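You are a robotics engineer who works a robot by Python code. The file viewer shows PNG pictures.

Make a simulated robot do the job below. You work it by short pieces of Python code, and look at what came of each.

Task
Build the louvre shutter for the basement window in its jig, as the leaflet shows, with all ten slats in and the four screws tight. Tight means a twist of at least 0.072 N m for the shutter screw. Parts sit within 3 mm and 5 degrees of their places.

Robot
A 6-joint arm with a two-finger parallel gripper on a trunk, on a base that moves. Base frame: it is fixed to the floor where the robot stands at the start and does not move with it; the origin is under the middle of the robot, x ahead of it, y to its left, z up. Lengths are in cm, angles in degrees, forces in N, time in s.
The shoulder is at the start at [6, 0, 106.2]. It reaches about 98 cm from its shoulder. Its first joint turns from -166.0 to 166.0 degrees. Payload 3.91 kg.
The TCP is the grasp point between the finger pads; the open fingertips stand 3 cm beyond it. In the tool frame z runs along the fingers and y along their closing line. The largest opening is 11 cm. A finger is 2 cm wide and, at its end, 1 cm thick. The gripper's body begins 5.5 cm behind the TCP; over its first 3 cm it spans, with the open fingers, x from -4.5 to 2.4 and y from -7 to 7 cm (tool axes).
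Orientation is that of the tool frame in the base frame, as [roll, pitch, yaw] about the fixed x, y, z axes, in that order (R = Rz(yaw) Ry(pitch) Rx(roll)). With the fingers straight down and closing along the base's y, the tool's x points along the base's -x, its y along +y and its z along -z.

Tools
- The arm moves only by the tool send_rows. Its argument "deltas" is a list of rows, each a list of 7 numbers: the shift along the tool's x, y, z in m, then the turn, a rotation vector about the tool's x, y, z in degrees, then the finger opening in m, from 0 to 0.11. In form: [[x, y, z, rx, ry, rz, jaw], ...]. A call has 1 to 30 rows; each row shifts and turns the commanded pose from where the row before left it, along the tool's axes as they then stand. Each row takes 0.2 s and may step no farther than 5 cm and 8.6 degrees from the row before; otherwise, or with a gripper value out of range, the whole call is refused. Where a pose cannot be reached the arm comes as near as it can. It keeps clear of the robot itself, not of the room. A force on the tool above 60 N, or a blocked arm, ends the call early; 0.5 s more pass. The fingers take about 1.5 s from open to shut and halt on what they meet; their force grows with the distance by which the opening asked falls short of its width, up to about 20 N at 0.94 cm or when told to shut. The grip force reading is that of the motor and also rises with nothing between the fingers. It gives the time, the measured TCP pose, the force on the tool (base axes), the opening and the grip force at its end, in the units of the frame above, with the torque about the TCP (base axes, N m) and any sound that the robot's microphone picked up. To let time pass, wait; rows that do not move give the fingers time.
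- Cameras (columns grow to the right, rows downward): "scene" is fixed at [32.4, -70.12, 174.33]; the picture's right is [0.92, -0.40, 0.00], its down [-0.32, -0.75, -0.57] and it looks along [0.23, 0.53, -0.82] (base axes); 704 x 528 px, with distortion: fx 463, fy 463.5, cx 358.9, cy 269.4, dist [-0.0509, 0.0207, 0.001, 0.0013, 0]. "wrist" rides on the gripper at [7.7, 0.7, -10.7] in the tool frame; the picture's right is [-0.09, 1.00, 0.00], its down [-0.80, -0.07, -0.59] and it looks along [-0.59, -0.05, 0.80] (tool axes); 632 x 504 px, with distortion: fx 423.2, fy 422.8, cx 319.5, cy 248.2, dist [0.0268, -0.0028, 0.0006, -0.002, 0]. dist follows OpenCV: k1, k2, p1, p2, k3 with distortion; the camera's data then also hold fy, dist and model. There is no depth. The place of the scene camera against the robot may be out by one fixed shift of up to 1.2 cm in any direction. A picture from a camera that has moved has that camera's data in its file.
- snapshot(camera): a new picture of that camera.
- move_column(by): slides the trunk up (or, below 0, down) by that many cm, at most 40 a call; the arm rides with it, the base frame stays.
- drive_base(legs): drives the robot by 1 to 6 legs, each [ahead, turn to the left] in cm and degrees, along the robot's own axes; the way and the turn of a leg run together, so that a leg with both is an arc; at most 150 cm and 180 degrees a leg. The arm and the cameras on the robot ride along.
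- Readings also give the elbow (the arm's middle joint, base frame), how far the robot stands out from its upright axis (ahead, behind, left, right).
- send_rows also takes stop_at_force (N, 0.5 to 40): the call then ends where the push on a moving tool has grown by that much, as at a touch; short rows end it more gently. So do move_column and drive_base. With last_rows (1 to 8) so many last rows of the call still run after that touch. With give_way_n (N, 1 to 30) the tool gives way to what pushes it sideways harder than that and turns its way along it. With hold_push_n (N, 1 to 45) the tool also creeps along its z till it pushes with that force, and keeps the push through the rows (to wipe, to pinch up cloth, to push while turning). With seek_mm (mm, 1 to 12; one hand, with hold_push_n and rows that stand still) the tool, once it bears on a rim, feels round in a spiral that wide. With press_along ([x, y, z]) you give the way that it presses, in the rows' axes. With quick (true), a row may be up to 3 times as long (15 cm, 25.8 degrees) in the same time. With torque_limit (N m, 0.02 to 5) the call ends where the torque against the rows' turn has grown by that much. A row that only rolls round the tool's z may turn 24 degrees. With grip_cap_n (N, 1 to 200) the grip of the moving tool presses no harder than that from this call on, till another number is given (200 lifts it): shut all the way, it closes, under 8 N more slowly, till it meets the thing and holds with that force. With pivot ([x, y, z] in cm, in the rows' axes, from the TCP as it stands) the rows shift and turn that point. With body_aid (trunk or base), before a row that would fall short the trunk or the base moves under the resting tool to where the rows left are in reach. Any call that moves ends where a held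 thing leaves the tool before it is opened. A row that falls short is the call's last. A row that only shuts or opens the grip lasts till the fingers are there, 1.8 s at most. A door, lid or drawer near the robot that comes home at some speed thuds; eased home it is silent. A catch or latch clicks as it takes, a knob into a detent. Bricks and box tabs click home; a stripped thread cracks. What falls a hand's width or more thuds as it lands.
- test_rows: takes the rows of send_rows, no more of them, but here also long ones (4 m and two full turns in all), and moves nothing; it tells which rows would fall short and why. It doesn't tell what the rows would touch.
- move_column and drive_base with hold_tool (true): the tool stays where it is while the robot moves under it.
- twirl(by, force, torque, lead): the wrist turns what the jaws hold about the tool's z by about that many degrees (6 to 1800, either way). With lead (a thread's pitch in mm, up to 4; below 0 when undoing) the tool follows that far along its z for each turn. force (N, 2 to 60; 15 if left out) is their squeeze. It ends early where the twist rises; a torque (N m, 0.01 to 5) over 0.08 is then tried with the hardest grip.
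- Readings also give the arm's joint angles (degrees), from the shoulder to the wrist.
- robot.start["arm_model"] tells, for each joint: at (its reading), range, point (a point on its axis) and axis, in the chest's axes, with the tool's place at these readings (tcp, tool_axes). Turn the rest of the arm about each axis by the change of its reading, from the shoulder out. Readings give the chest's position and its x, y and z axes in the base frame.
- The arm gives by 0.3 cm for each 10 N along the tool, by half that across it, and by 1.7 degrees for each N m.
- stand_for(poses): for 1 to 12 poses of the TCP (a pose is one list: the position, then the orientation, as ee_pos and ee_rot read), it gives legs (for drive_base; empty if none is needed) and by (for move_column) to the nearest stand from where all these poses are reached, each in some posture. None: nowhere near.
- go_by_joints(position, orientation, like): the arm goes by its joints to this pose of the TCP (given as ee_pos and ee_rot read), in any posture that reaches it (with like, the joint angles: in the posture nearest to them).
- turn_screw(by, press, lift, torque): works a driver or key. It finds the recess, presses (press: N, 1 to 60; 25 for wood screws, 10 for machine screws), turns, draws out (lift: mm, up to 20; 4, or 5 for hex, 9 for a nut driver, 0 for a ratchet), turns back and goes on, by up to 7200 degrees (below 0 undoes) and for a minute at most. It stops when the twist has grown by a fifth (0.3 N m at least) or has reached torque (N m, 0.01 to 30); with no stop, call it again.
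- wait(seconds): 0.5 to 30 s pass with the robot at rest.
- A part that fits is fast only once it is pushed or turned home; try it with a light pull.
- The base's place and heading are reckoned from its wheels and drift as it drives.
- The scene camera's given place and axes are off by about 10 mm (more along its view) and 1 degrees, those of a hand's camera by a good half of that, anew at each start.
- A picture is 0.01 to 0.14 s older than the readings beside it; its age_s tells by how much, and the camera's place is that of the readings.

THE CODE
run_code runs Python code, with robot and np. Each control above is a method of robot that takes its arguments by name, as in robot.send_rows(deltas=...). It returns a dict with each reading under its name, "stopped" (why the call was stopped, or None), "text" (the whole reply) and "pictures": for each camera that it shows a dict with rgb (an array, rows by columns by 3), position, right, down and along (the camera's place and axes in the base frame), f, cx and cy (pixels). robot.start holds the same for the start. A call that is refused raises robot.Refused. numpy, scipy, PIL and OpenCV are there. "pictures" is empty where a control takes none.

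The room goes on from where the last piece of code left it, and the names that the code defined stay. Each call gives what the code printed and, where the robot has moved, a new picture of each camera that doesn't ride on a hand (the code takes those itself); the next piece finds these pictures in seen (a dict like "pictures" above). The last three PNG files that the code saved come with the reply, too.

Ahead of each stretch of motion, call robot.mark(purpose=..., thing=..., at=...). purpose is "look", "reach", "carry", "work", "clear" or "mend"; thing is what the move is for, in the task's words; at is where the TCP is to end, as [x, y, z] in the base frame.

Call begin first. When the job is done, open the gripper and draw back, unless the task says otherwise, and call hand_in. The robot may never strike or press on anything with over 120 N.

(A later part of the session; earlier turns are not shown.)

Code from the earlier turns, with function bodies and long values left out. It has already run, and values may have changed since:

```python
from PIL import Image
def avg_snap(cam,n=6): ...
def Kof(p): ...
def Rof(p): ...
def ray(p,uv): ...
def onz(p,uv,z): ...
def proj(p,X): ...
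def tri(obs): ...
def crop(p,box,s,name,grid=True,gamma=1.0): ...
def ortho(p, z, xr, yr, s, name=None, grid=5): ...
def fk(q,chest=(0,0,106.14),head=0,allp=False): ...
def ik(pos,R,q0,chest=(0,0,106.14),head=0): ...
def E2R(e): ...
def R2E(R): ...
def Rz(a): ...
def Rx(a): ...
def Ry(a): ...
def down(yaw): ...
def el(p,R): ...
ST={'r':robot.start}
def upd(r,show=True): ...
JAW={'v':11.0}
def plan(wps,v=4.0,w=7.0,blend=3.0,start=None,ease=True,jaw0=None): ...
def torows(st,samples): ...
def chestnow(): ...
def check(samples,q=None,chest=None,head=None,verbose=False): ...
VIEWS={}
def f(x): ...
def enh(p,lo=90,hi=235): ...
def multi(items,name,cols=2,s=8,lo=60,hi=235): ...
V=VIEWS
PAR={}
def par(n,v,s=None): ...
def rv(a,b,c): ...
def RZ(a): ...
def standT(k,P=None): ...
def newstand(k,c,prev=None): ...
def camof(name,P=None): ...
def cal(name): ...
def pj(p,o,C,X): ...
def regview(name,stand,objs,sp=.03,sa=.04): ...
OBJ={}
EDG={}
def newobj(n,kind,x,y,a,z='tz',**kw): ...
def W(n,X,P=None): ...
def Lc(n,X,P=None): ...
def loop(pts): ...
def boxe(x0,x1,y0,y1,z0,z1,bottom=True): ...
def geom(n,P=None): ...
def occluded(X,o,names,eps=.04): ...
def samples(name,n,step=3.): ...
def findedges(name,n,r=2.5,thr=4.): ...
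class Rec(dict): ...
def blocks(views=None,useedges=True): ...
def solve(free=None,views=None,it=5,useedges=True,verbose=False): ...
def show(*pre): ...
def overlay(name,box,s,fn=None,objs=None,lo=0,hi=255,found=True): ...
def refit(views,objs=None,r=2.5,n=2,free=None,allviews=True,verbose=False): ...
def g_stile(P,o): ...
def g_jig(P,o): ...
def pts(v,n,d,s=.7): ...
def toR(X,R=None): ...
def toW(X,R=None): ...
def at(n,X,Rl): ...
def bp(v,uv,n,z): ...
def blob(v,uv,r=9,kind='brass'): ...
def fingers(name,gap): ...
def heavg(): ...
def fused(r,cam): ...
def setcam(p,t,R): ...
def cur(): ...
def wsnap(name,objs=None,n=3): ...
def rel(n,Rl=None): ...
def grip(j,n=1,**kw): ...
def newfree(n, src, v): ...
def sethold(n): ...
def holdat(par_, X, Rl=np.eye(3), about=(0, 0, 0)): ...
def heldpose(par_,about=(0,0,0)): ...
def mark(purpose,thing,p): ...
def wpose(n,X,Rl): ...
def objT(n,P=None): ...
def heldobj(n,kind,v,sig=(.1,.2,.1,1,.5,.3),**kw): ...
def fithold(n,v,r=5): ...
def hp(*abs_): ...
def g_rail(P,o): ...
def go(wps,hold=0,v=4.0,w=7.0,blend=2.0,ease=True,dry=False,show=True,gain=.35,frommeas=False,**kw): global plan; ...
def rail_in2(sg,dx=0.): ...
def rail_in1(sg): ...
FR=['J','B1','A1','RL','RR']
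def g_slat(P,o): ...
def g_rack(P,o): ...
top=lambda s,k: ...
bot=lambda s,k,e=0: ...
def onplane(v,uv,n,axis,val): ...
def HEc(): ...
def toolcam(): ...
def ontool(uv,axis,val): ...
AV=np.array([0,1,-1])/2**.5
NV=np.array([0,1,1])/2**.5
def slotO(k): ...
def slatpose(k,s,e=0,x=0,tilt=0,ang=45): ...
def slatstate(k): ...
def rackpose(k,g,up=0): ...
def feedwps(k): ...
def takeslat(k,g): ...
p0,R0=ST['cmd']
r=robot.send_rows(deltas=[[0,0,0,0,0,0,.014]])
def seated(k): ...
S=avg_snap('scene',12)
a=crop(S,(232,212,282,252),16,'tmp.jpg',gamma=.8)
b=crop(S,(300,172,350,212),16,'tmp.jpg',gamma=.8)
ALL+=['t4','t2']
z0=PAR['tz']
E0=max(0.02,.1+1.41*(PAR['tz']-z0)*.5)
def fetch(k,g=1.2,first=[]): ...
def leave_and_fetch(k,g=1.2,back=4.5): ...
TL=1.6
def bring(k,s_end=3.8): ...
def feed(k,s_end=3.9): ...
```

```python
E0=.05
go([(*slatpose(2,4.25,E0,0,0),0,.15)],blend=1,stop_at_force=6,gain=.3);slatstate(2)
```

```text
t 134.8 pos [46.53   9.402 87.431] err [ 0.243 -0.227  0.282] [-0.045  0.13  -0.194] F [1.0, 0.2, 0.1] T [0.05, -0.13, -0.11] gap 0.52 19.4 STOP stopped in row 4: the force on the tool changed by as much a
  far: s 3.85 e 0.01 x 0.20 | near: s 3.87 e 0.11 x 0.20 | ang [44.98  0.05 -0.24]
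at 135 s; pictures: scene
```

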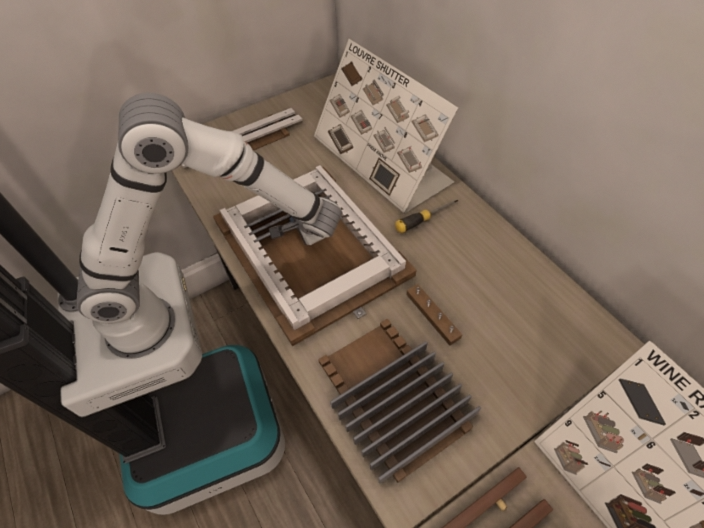

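```python
X0=.06
_sp=slatpose
def slatpose(k,s,e=0,x=0,tilt=0,ang=45): return _sp(k,s,e,x+X0,tilt,ang)
def cycle(k):
    if not (leave_and_fetch(k) and takeslat(k,1.2)): return False
    bring(k);s=feed(k,4.08)
    return s>3.7
for k in (3,4):
    if not cycle(k): print('halt at',k);break
S=avg_snap('scene',4);crop(S,(215,160,415,330),6,'c.png',gamma=.8)
```

```text
t 138.7 pos [ 49.352 -34.8    87.465] err [-0.042  0.016 -0.114] [ 0.076 -0.291 -0.161] F [0.0, -0.1, -0.2] T [-0.01, 0.0, 0.0] gap 1.42 0.1 
  rack dy -0.05 da -0.04 [-0.01   0.023  5.457]
  grip [-0.088  0.057  4.973] [ 0.014 -0.307 -0.121] gap 0.49 20.2 [-0.6, -0.5, -0.2]
t 142.8 pos [47.288  2.691 91.733] err [-0.231  0.017  0.15 ] [0.098 0.022 0.104] F [0.2, -0.2, -0.7] T [-0.02, 0.0, -0.02] gap 0.48 20.0 
  far: s -1.65 e 0.34 x -0.43 | near: s -2.34 e 0.31 x -0.42 | ang [45.1   1.56  0.73]
t 146.5 pos [46.829  6.746 87.418] err [-0.063 -0.049  0.171] [0.008 0.002 0.082] F [1.8, -4.4, 3.0] T [-0.02, 0.09, 0.06] gap 0.48 20.4 
  far: s 3.95 e 0.16 x -0.02 | near: s 3.92 e 0.13 x -0.02 | ang [45.01  0.03  0.08]
t 150.9 pos [ 49.69  -37.539  87.466] err [-0.186  0.036 -0.113] [ 0.36   0.066 -0.103] F [0.3, -0.1, 0.8] T [0.0, -0.03, -0.04] gap 1.43 0.0 
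  rack dy -0.05 da -0.28 [-0.165  0.068  5.457]
  grip [-0.166  0.064  4.979] [ 0.356 -0.004 -0.101] gap 0.53 20.4 [0.5, -0.6, 0.6]
t 154.9 pos [47.932  0.055 91.6  ] err [-0.01   0.155  0.011] [-0.233  0.006  0.008] F [1.0, 0.9, -0.9] T [0.01, 0.03, -0.01] gap 0.53 19.9 
  far: s -1.49 e 0.26 x -0.19 | near: s -2.17 e 0.27 x -0.18 | ang [44.77  1.57  0.61]
t 158.0 pos [47.482  2.737 88.695] err [ 0.167 -1.284  1.443] [-0.159  0.333  0.115] F [0.5, 0.0, 1.8] T [0.01, 0.01, -0.05] gap 0.53 19.9 STOP stopped in row 13: the force on the tool changed by as much 
  far: s 2.21 e 0.11 x -0.03 | near: s 2.08 e 0.18 x -0.03 | ang [44.9   0.38 -0.03]
halt at 4
at 158 s; pictures: scene, c.png
```

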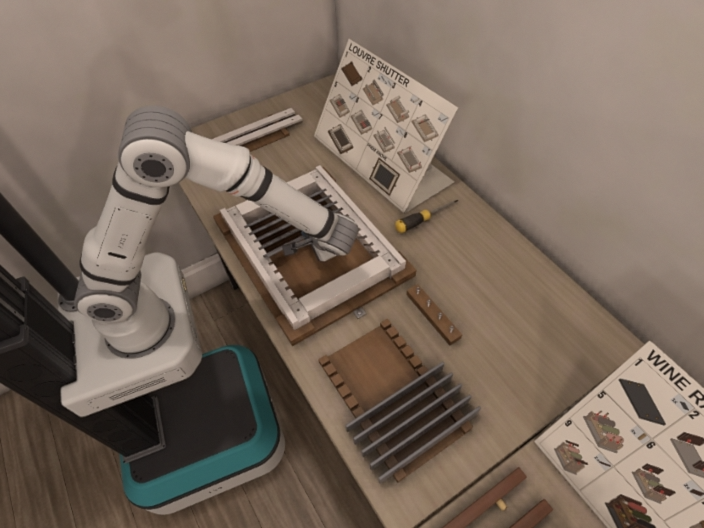

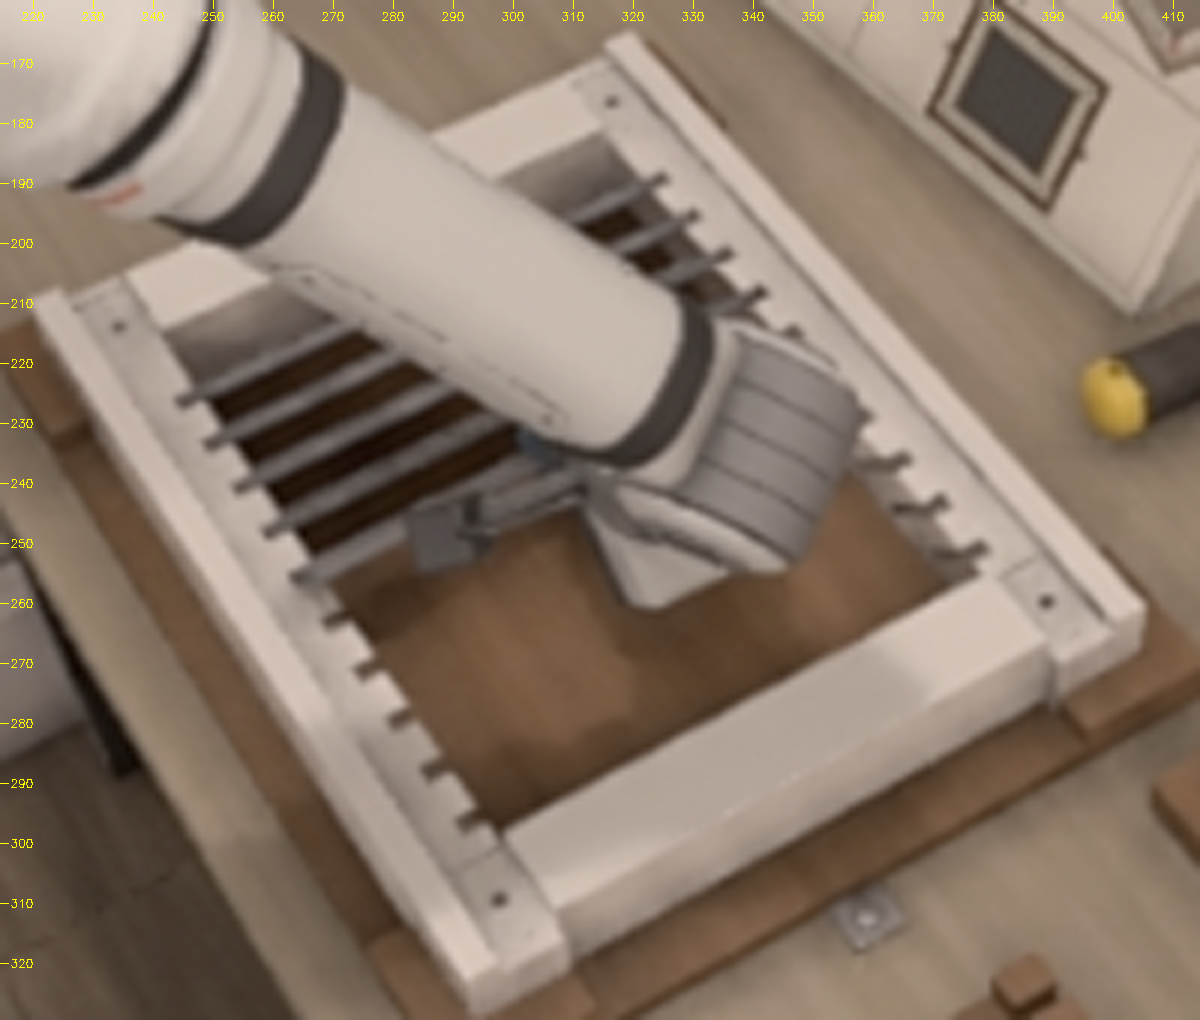

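```python
X0=.14;E0=.08
go([(*slatpose(4,2.3,E0,0,0),0,.2),(*slatpose(4,3.2,E0,0,0),0,.4),(*slatpose(4,4.08,E0,0,0),0,.3)],blend=1,stop_at_force=12,gain=.15);slatstate(4)
```

```text
t 159.3 pos [47.703  2.619 88.633] err [ 0.313 -1.438  1.36 ] [0.567 0.133 0.004] F [0.5, 0.5, 4.4] T [0.07, 0.1, 0.02] gap 0.53 20.4 STOP stopped in row 4: the force on the tool changed by as much a
  far: s 2.08 e 0.05 x 0.19 | near: s 2.07 e 0.06 x 0.19 | ang [45.58  0.03 -0.01]
at 159 s; pictures: scene
```

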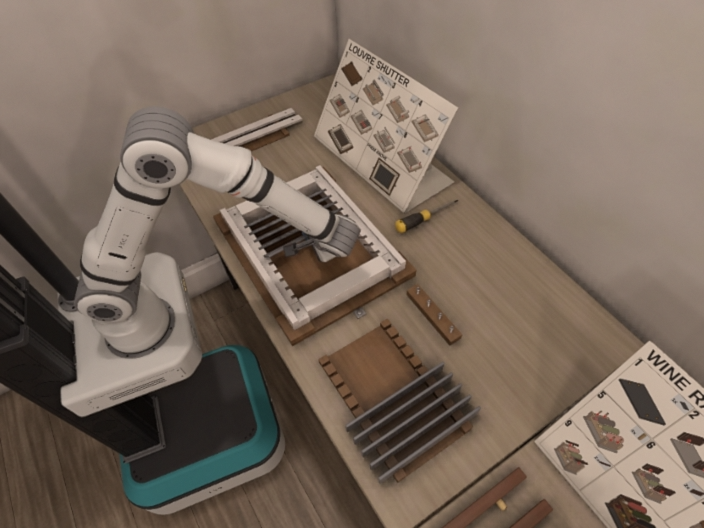

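```python
def FJ(r=None):
    r=r or ST['r'];RJ=toR((0,0,0),objT('J')[0])[1]
    F=np.array(r.get('mean force',r['contact_force']))@RJ;T=np.array(r['wrist_torque'])@RJ
    print('  F x %.1f a %.1f n %.1f | T x %.2f a %.2f n %.2f'%(F[0],F@AV,F@NV,T[0],T@AV,T@NV));return F,T
FJ()
go([(*slatpose(4,2.0,.2,0,0),0,.2)],ease=False,hold=2,gain=.15);slatstate(4);FJ();print([k for k in ST['r'] if 'mean' in k])
```

```text
F x 0.6 a -2.8 n 3.4 | T x 0.09 a 0.05 n 0.07
t 160.2 pos [47.53   2.635 88.81 ] err [-0.106 -0.058 -0.019] [-0.183 -0.381  0.01 ] F [0.5, 0.0, -0.2] T [0.0, 0.06, 0.01] gap 0.53 19.6  mean force: [0.18, 0.45, 0.54]
  far: s 1.94 e 0.19 x 0.05 | near: s 2.03 e 0.09 x 0.05 | ang [44.75 -0.32  0.14]
  F x 0.3 a -0.1 n 0.7 | T x 0.01 a 0.03 n 0.05
['mean force']
at 160 s; pictures: scene
```

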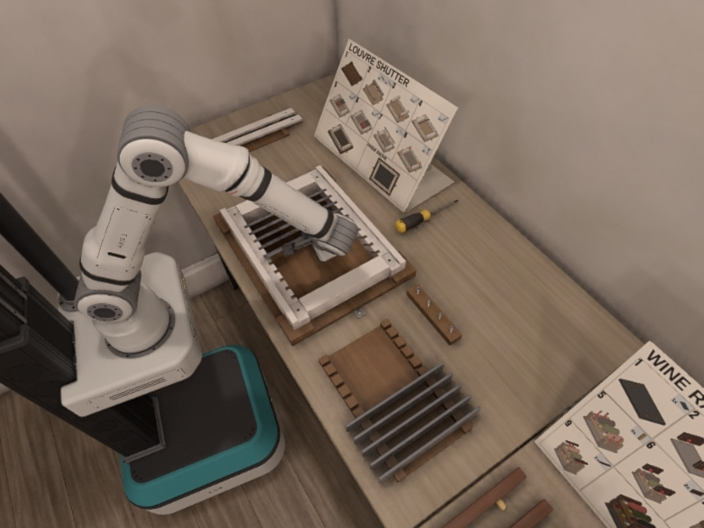

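```python
go([(*slatpose(4,2.3,.25,0,0),0,.25),(*slatpose(4,3.2,.23,0,0),0,.4),(*slatpose(4,4.08,.2,0,0),0,.3)],blend=1,stop_at_force=12,gain=.15);slatstate(4);FJ()
```

```text
t 161.6 pos [47.509  2.873 88.646] err [ 0.135 -1.267  1.288] [-0.106 -0.101 -0.3  ] F [0.4, 0.3, 1.7] T [0.01, 0.13, 0.0] gap 0.54 20.2 STOP stopped in row 4: the force on the tool changed by as much a
  far: s 2.21 e 0.17 x 0.07 | near: s 2.33 e 0.23 x 0.07 | ang [44.88 -0.19 -0.25]
  F x 0.4 a -1.0 n 1.4 | T x 0.03 a 0.09 n 0.09
at 162 s; pictures: scene
```

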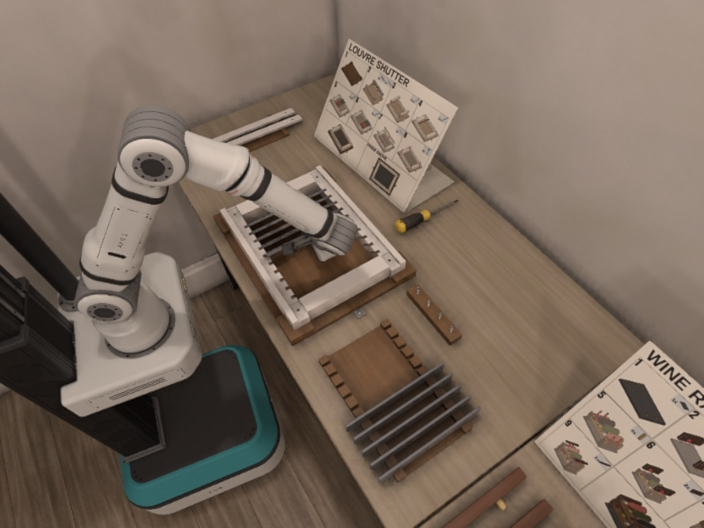

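```python
wsnap('t5',FR+[seated(2),seated(3)],6);heldobj('T5','slat','t5');OBJ['T5']['nofit']=True
a=overlay('t5',(260,0,400,310),5,objs=['T5'],lo=10,hi=200);b=crop(enh(V['t3'],10,200),(260,0,400,310),5,'tmp.jpg')
Image.fromarray(np.hstack([a,b])).save('a.png')
S=avg_snap('scene',16);S['scene']=True;VIEWS['S3']=S;regview('S3',0,FR+['T5','L3'])
a=crop(S,(248,232,298,272),16,'tmp.jpg',gamma=.8);b=overlay('S3',(248,232,298,272),16,objs=['T5','L3'],hi=200);Image.fromarray(np.hstack([a,b])).save('c.png')
```

```text
at 162 s; pictures: a.png, c.png
```

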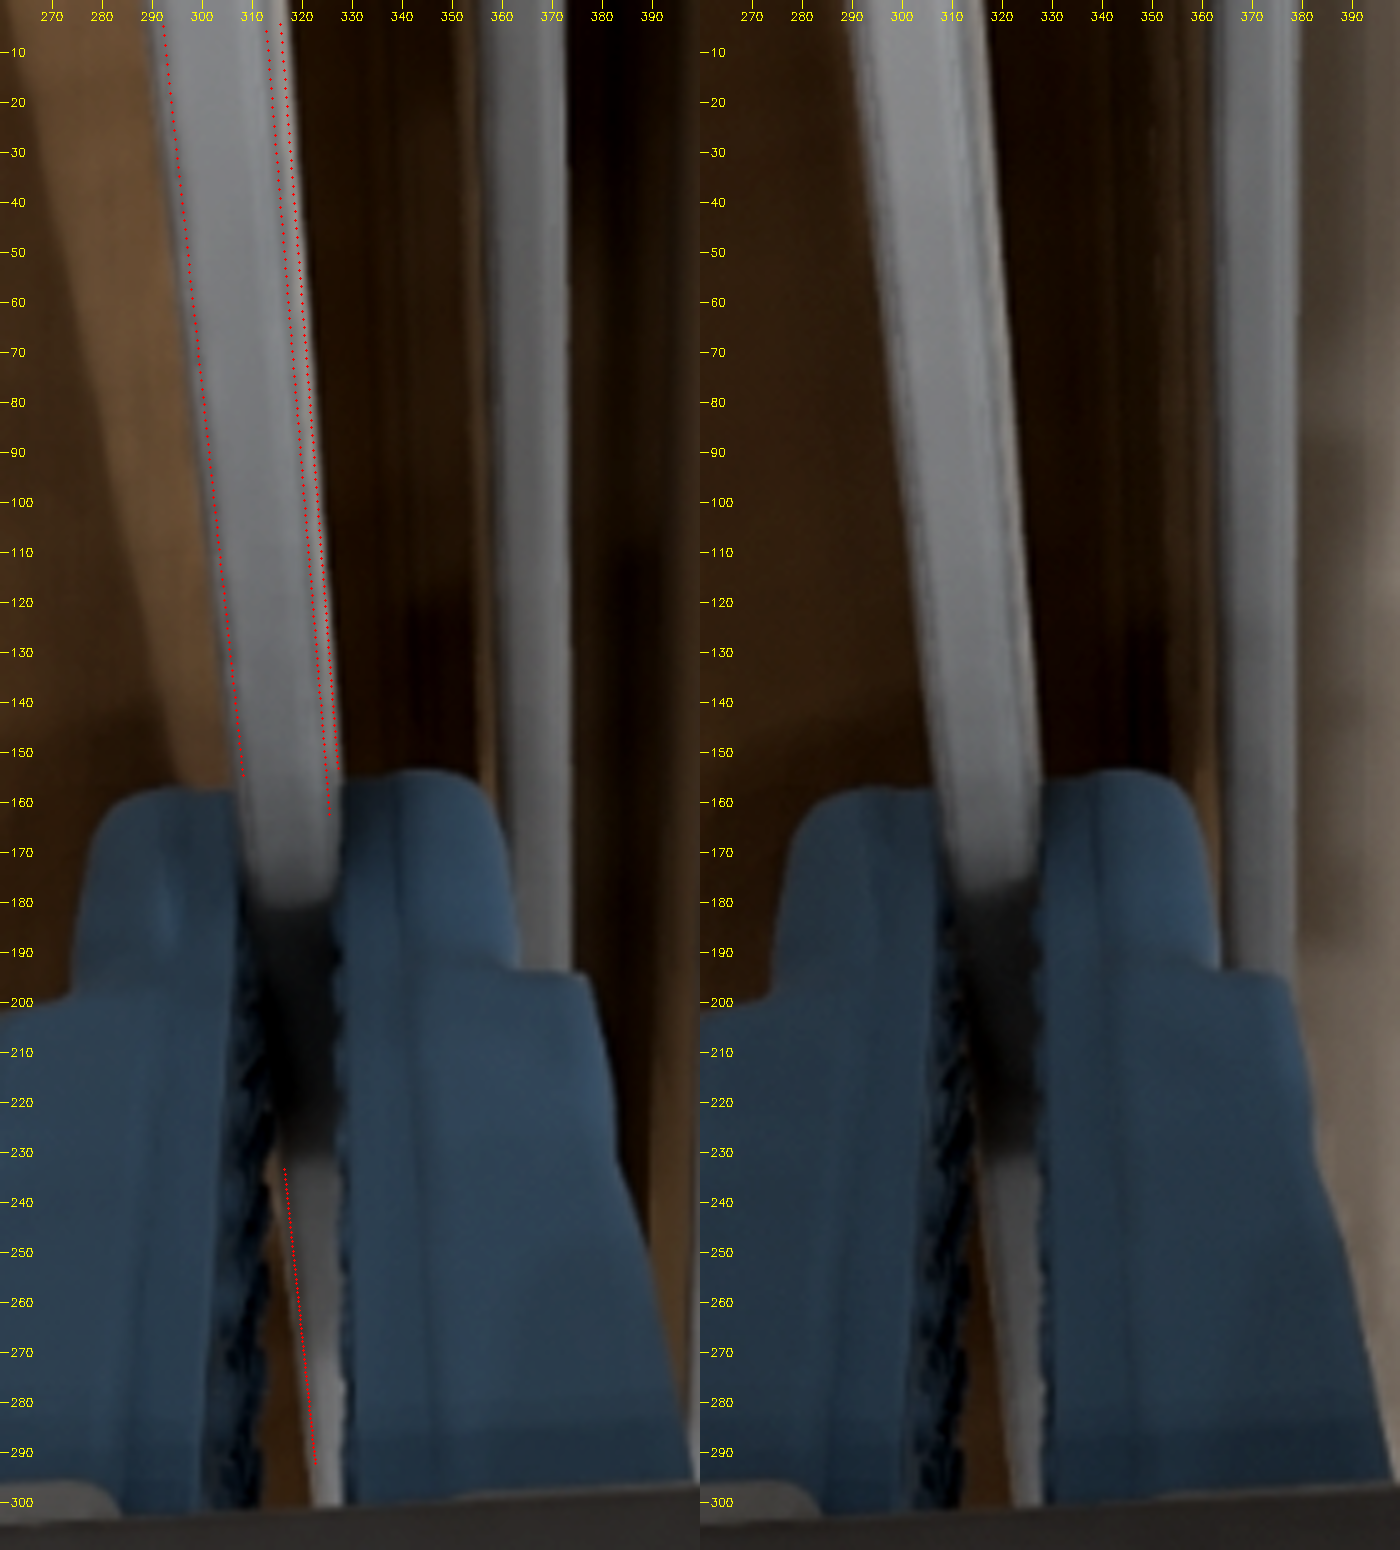

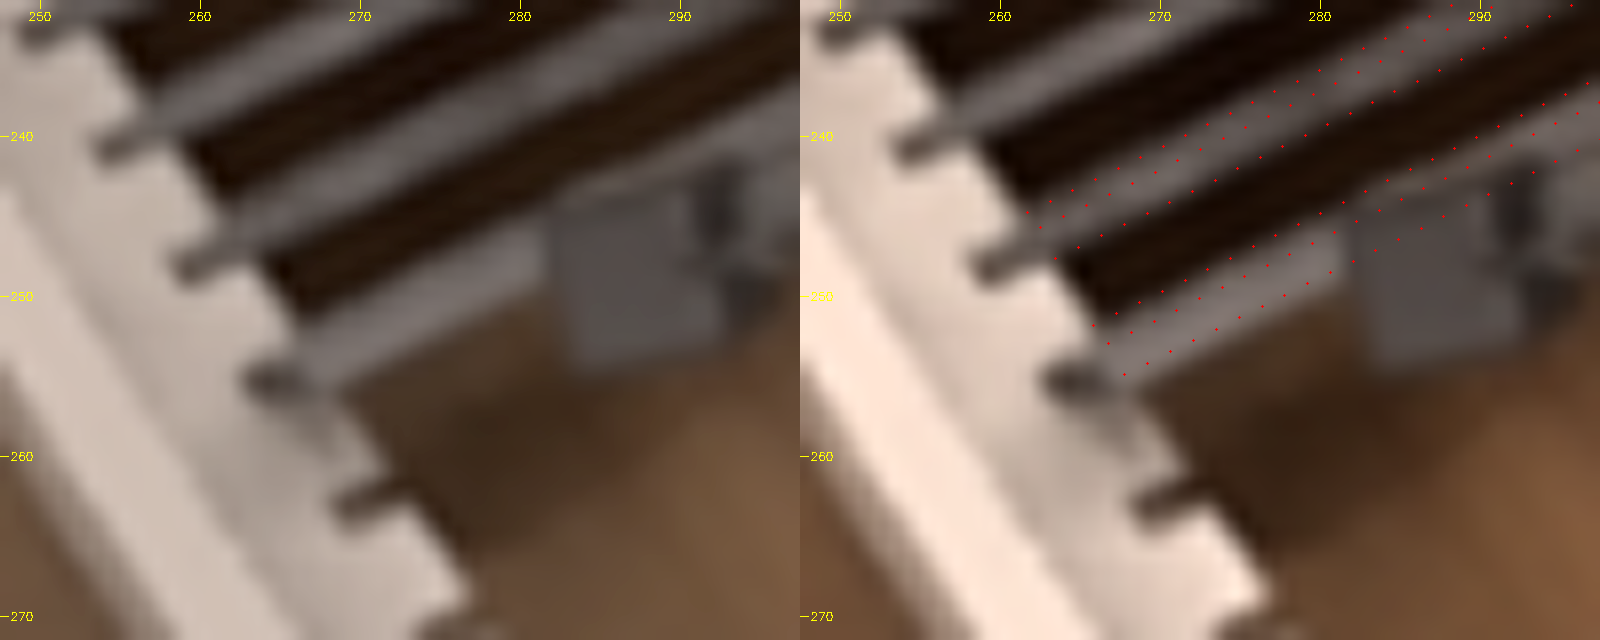

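```python
th,Rh=ST['hold'];c=np.array([th[0],0,2.6]);Q=Ry(-9.2)
ST['hold']=(c+Q@(th-c-[0,0,.3]),Q@Rh);slatstate(4)
X0=0
mark('mend','slat 5',slatpose(4,3.8,.12,.1)[0])
x_now=heldpose('J',(PAR['t_L'],0,0))[0][0]-PAR['t_L']
go([(*slatpose(4,1.1,.15,-.1,3.6),0,.4)],w=1.5,blend=1,hold=2,stop_at_force=10,gain=.5);slatstate(4);FJ()
```

```text
far: s 3.81 e 0.17 x -0.49 | near: s 0.12 e 0.24 x -0.20 | ang [44.8   8.53  3.35]
t 163.3 pos [47.756  1.734 89.664] err [ 0.196  0.054 -0.077] [-0.243 -0.068  0.065] F [-0.7, 0.3, 0.8] T [0.0, -0.06, 0.03] gap 0.53 20.5  mean force: [0.38, 0.0, 0.11]
  far: s 1.17 e 0.10 x 0.10 | near: s -0.33 e 0.08 x 0.15 | ang [44.73  3.42  1.48]
  F x 0.4 a -0.1 n 0.0 | T x -0.01 a -0.06 n -0.02
at 163 s; pictures: scene
```

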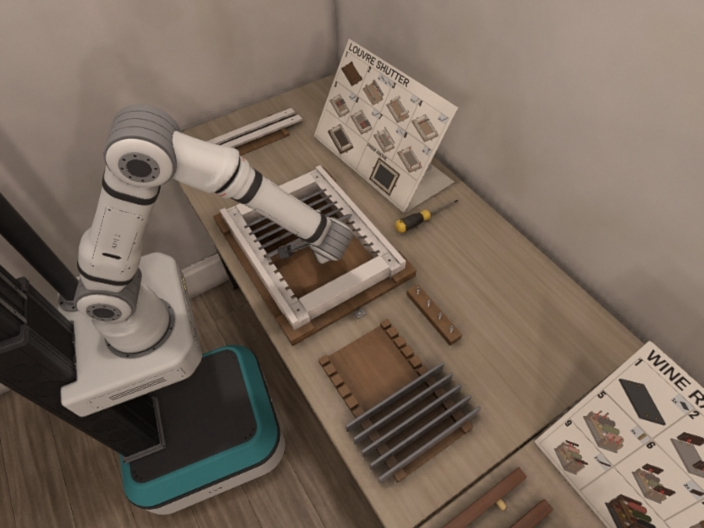

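```python
p0,R0=ST['cmd'];RJ=toR((0,0,0),objT('J')[0])[1]
go([(p0+RJ@[.55,0,0],R0,0,.08)],ease=False,stop_at_force=3);slatstate(4);FJ()
```

```text
t 164.5 pos [47.66   1.772 89.806] err [-0.539 -0.033  0.104] [-0.179  0.021  0.083] F [-0.3, -0.3, -0.1] T [0.0, 0.02, 0.02] gap 0.53 19.7 STOP stopped in row 3: the force on the tool changed by as much a
  far: s 1.13 e 0.23 x 0.00 | near: s -0.41 e 0.22 x 0.05 | ang [44.68  3.5   1.5 ]
  F x -0.3 a -0.1 n -0.2 | T x 0.00 a -0.00 n 0.03
at 164 s; pictures: scene
```

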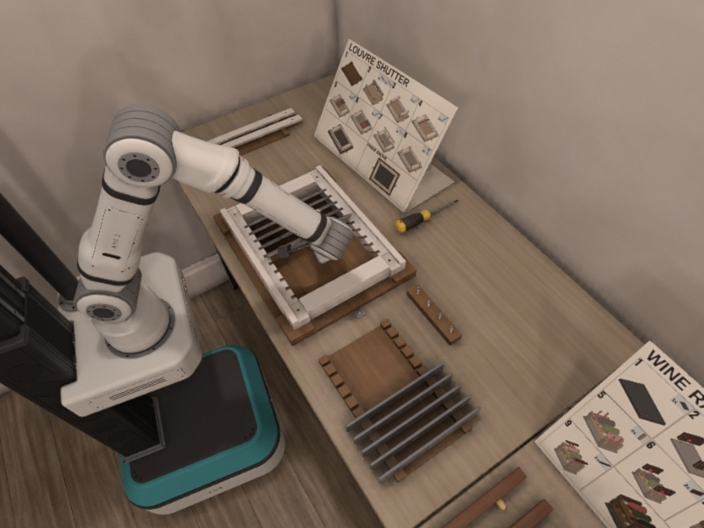

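```python
go([(*slatpose(4,1.15,.1,.14,2.5),0,.2),(*slatpose(4,1.2,.06,.2,0),0,.25),(*slatpose(4,1.7,.1,.14,0),0,.3)],w=1.0,blend=1,hold=2,stop_at_force=10,gain=.3);slatstate(4);FJ()
S=avg_snap('scene',16);S['scene']=True;VIEWS['S4']=S;regview('S4',0,FR+['T5','L3']);wsnap('t6',FR);heldobj('T5','slat','t6');OBJ['T5']['nofit']=True
a=crop(S,(248,232,298,272),16,'tmp.jpg',gamma=.8);b=overlay('S4',(248,232,298,272),16,objs=['T5','L3'],hi=200);Image.fromarray(np.hstack([a,b])).save('c.png')
```

```text
t 166.4 pos [47.314  2.518 88.767] err [-0.004 -0.065  0.028] [ 0.09  -0.373 -0.185] F [-1.6, 1.9, 3.9] T [0.11, 0.06, -0.06] gap 0.54 20.5  mean force: [-1.5, 2.0, 4.19]
  far: s 1.55 e 0.11 x 0.16 | near: s 1.71 e 0.05 x 0.16 | ang [45.02 -0.44 -0.02]
  F x -1.1 a -1.4 n 4.5 | T x 0.12 a 0.07 n -0.01
at 166 s; pictures: scene, c.png
```

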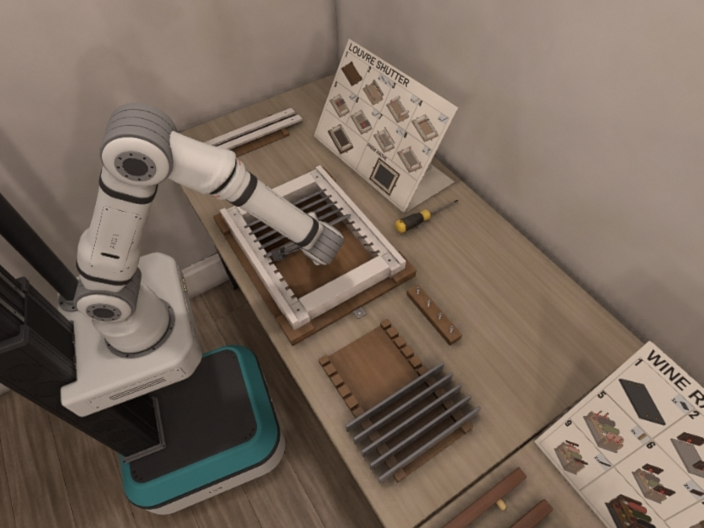

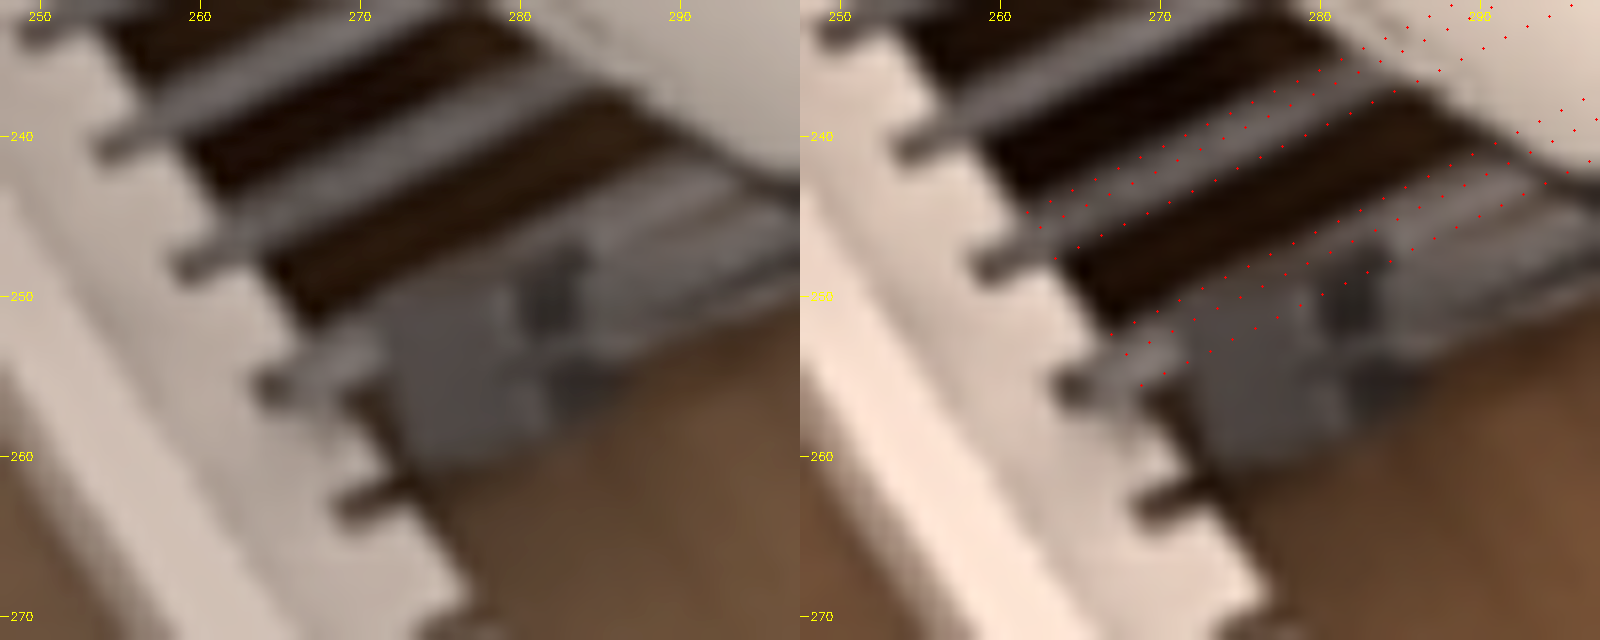

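```python
go([(*slatpose(4,2.0,.22,.1,0),0,.25),(*slatpose(4,3.2,.22,.1,0),0,.5),(*slatpose(4,4.15,.2,.1,0),0,.3)],blend=1,stop_at_force=12,gain=.15);slatstate(4);FJ()
```

```text
t 168.2 pos [47.059  4.038 87.257] err [ 0.102 -0.313  0.18 ] [-0.179 -0.356 -0.116] F [0.7, -5.2, 5.6] T [-0.01, 0.14, 0.07] gap 0.53 20.3 
  far: s 3.73 e 0.11 x 0.17 | near: s 3.85 e 0.05 x 0.17 | ang [44.76 -0.35  0.02]
  F x -0.2 a -7.7 n 0.3 | T x 0.02 a 0.05 n 0.15
at 168 s; pictures: scene
```

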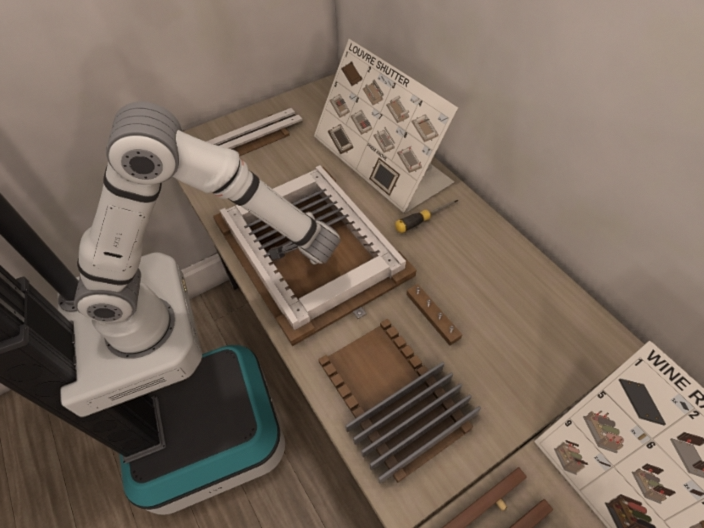

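```python
t,R=toW(*V['k0']['tcp']);c=cal('S1')
for nm,uv,z in [('rail end1',(367,295),5.5),('rail end2',(385,285),5.5),('white low',(367,288),7),('white low2',(390,276),7),('white top',(367,280),10),('white top2',(388,270),10),('tip',(363,303),-3)]:
    print(nm,(onz(c,[uv],t[2]+z)[0]-t)@R)
```

```text
rail end1 [ 2.109 -5.52  -5.502]
rail end2 [-1.544 -5.55  -5.495]
white low [ 1.869 -5.182 -7.002]
white low2 [-2.68  -5.33  -6.993]
white top [  2.099  -5.569 -10.002]
white top2 [-1.807 -5.834 -9.994]
tip [ 0.766 -2.036  2.999]
at 168 s; pictures: none, as the robot has not moved
```

```python
X0=.1;E0=.08;TL=2.2
def bring(k):
    mark('carry','slat %d'%(k+1),slatpose(k,3.8,E0)[0])
    p0,R0=ST['cmd']
    go([(p0+[0,0,6.5],R0,0,3),(*slatpose(k,-5,E0+.12,-.26,TL),0,4.6),(*slatpose(k,-1.4,E0+.12,-.26,TL),0,2.2)],w=7.5,hold=1,gain=.6);slatstate(k)
def enter(k):
    w=[(*slatpose(k,-.15,E0+.05,-.24,TL),0,.5),(*slatpose(k,.2,E0-.08,-.2,TL),0,.4),(*slatpose(k,.45,E0-.06,.17,TL),0,.2),(*slatpose(k,.55,E0-.08,.2,TL/2),0,.25),(*slatpose(k,.75,E0-.11,.18,0),0,.25),(*slatpose(k,1.5,E0-.02,.04,0),0,.5)]
    r=go(w,w=1.0,blend=1,hold=2,stop_at_force=12,gain=.15);slatstate(k);F,T=FJ()
    return (not r['stopped']) and abs(T@NV)<.13,F
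def push(k,F,s_end=4.1,sf=12):
    e=E0-.02+np.clip(F@NV/35,-.12,.15);x=np.clip(.04+F[0]/40,-.08,.12)
    w=[(*slatpose(k,1.9,e,x,0),0,.4)]+([(*slatpose(k,3.2,e,x,0),0,.5),(*slatpose(k,s_end,e,x,0),0,.3)] if s_end>3.6 else [(*slatpose(k,s_end,e,x,0),0,.5)])
    go(w,blend=1,stop_at_force=sf,gain=.15);slatstate(k);FJ()
    return (heldpose('J')[0]-slotO(k))@AV
if leave_and_fetch(5) and takeslat(5,1.2):
    bring(5);ok,F=enter(5)
    if ok: push(5,F)
```

```text
t 172.9 pos [ 50.396 -40.376  87.545] err [ 0.037 -0.044 -0.034] [ 0.125 -0.246 -0.197] F [-0.1, -0.5, -0.6] T [0.02, 0.01, -0.02] gap 1.4 0.1 
  rack dy 0.01 da 0.08 [ 0.026 -0.05   5.536]
  grip [ 0.036 -0.041  5.044] [ 0.102 -0.261 -0.174] gap 0.51 20.4 [-0.3, 1.3, 0.8]
t 176.7 pos [48.784 -2.764 91.617] err [0.054 0.003 0.021] [-0.311 -0.122  0.103] F [0.1, -0.1, 0.2] T [0.01, -0.02, 0.05] gap 0.5 20.1 
  far: s -1.41 e 0.20 x -0.11 | near: s -2.34 e 0.16 x -0.09 | ang [44.66  2.07  0.98]
t 179.7 pos [48.389 -0.488 89.075] err [-0.033  0.027 -0.053] [ 0.137 -0.028 -0.071] F [-1.4, 0.3, 1.7] T [0.13, -0.03, -0.02] gap 0.5 19.7  mean force: [-1.38, 1.15, 2.21]
  far: s 1.54 e 0.05 x 0.12 | near: s 1.58 e 0.06 x 0.12 | ang [45.13 -0.08 -0.05]
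  F x -1.2 a -0.6 n 2.5 | T x 0.12 a -0.02 n -0.05
t 181.5 pos [48.102  1.214 87.408] err [ 0.045 -0.125  0.067] [ 0.071  0.044 -0.004] F [0.9, -2.6, 7.5] T [0.03, 0.15, 0.12] gap 0.5 20.2 
  far: s 3.96 e 0.09 x 0.13 | near: s 3.96 e 0.10 x 0.13 | ang [45.08  0.03 -0.02]
  F x 0.4 a -7.2 n 3.4 | T x 0.06 a 0.02 n 0.19
at 182 s; pictures: scene
```

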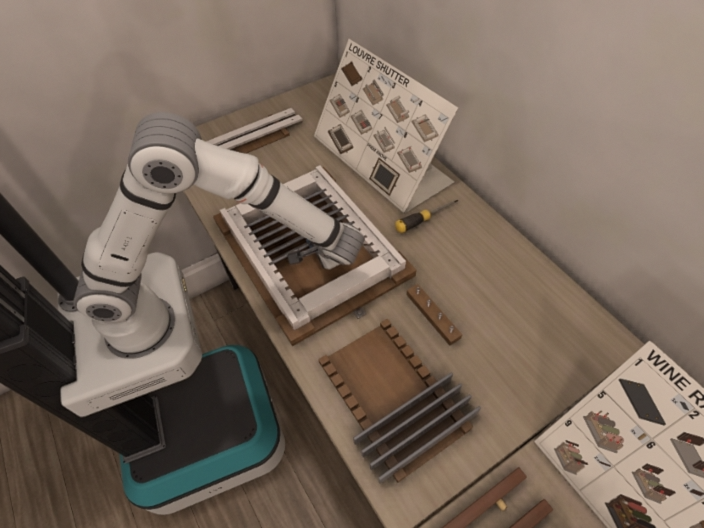

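```python
E0=.1
if leave_and_fetch(6,.85) and takeslat(6,.85):
    bring(6);ok,F=enter(6)
    if ok: push(6,F,2.7,8)
wsnap('t7',FR)
```

```text
t 186.1 pos [ 50.78  -43.21   87.855] err [-0.077 -0.121 -0.074] [ 0.101 -0.014 -0.072] F [0.3, 1.0, 0.9] T [0.02, 0.03, 0.0] gap 1.41 0.0 
  rack dy 0.01 da -0.05 [-0.1   -0.106  5.847]
  grip [-0.094 -0.087  5.365] [ 0.193 -0.008 -0.066] gap 0.5 19.6 [0.6, 1.3, 0.4]
t 190.0 pos [49.055 -5.707 91.592] err [-0.096  0.049 -0.249] [-0.128  0.328  0.022] F [-0.5, -0.5, -0.1] T [-0.03, -0.02, -0.01] gap 0.5 20.7 
  far: s -1.12 e 0.04 x -0.27 | near: s -2.14 e 0.13 x -0.25 | ang [44.93  2.42  0.75]
t 193.0 pos [48.769 -3.56  89.458] err [-0.061 -0.056  0.088] [-0.077 -0.125  0.033] F [0.7, -0.6, -1.0] T [-0.07, -0.01, -0.04] gap 0.49 19.7  mean force: [-0.29, -1.26, -0.52]
  far: s 1.40 e 0.12 x 0.08 | near: s 1.42 e 0.08 x 0.08 | ang [44.9  -0.09  0.07]
  F x -0.5 a -0.5 n -1.2 | T x -0.07 a 0.03 n -0.03
t 194.1 pos [48.673 -2.715 88.627] err [ 0.002 -0.02   0.13 ] [ 0.094 -0.117  0.025] F [-1.3, -0.3, 0.5] T [-0.02, 0.05, -0.01] gap 0.49 20.3 
  far: s 2.58 e 0.15 x 0.13 | near: s 2.61 e 0.11 x 0.13 | ang [45.07 -0.12  0.08]
  F x -1.3 a -0.4 n 0.3 | T x -0.01 a 0.04 n 0.03
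at 194 s; pictures: scene
```

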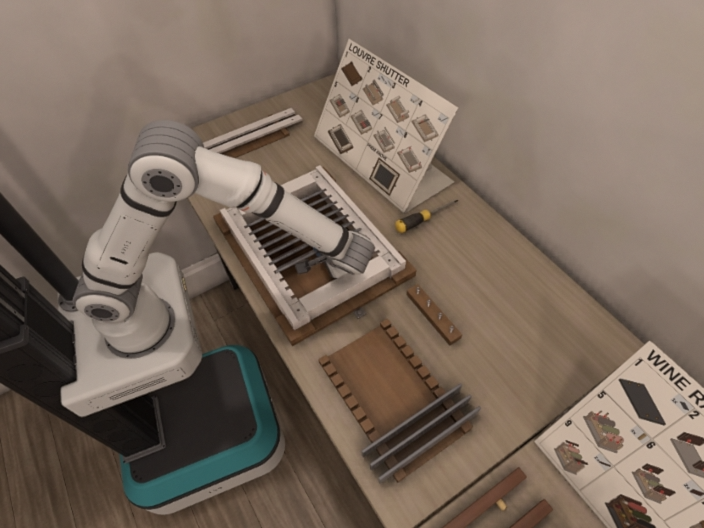

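```python
mark('clear','slat 7',cur()[0])
grip(1.4)
wsnap('t8',FR+[seated(5),seated(6)]);OBJ['L5']['nofit']=OBJ['L6']['nofit']=True
a=overlay('t8',(260,0,400,310),5,objs=['L5','L6'],lo=10,hi=200);b=crop(enh(V['t7'],10,200),(260,0,400,310),5,'tmp.jpg')
Image.fromarray(np.hstack([a,b])).save('a.png')
S=avg_snap('scene',12);crop(S,(255,240,315,290),16,'c.png',gamma=.8)
```

```text
pos [48.75, -2.69, 88.68] rot [134.9, 0.2, -169.7] F [-0.3, 0.3, -0.8] T [0.02, 0.0, 0.01] gap 1.39 gf 0.2 stop None
   > mean force: [-0.4, -0.46, -0.16]
   > joints allow a turn about the tool's z of: [220.0, -120.0]
at 195 s; pictures: scene, a.png, c.png
```

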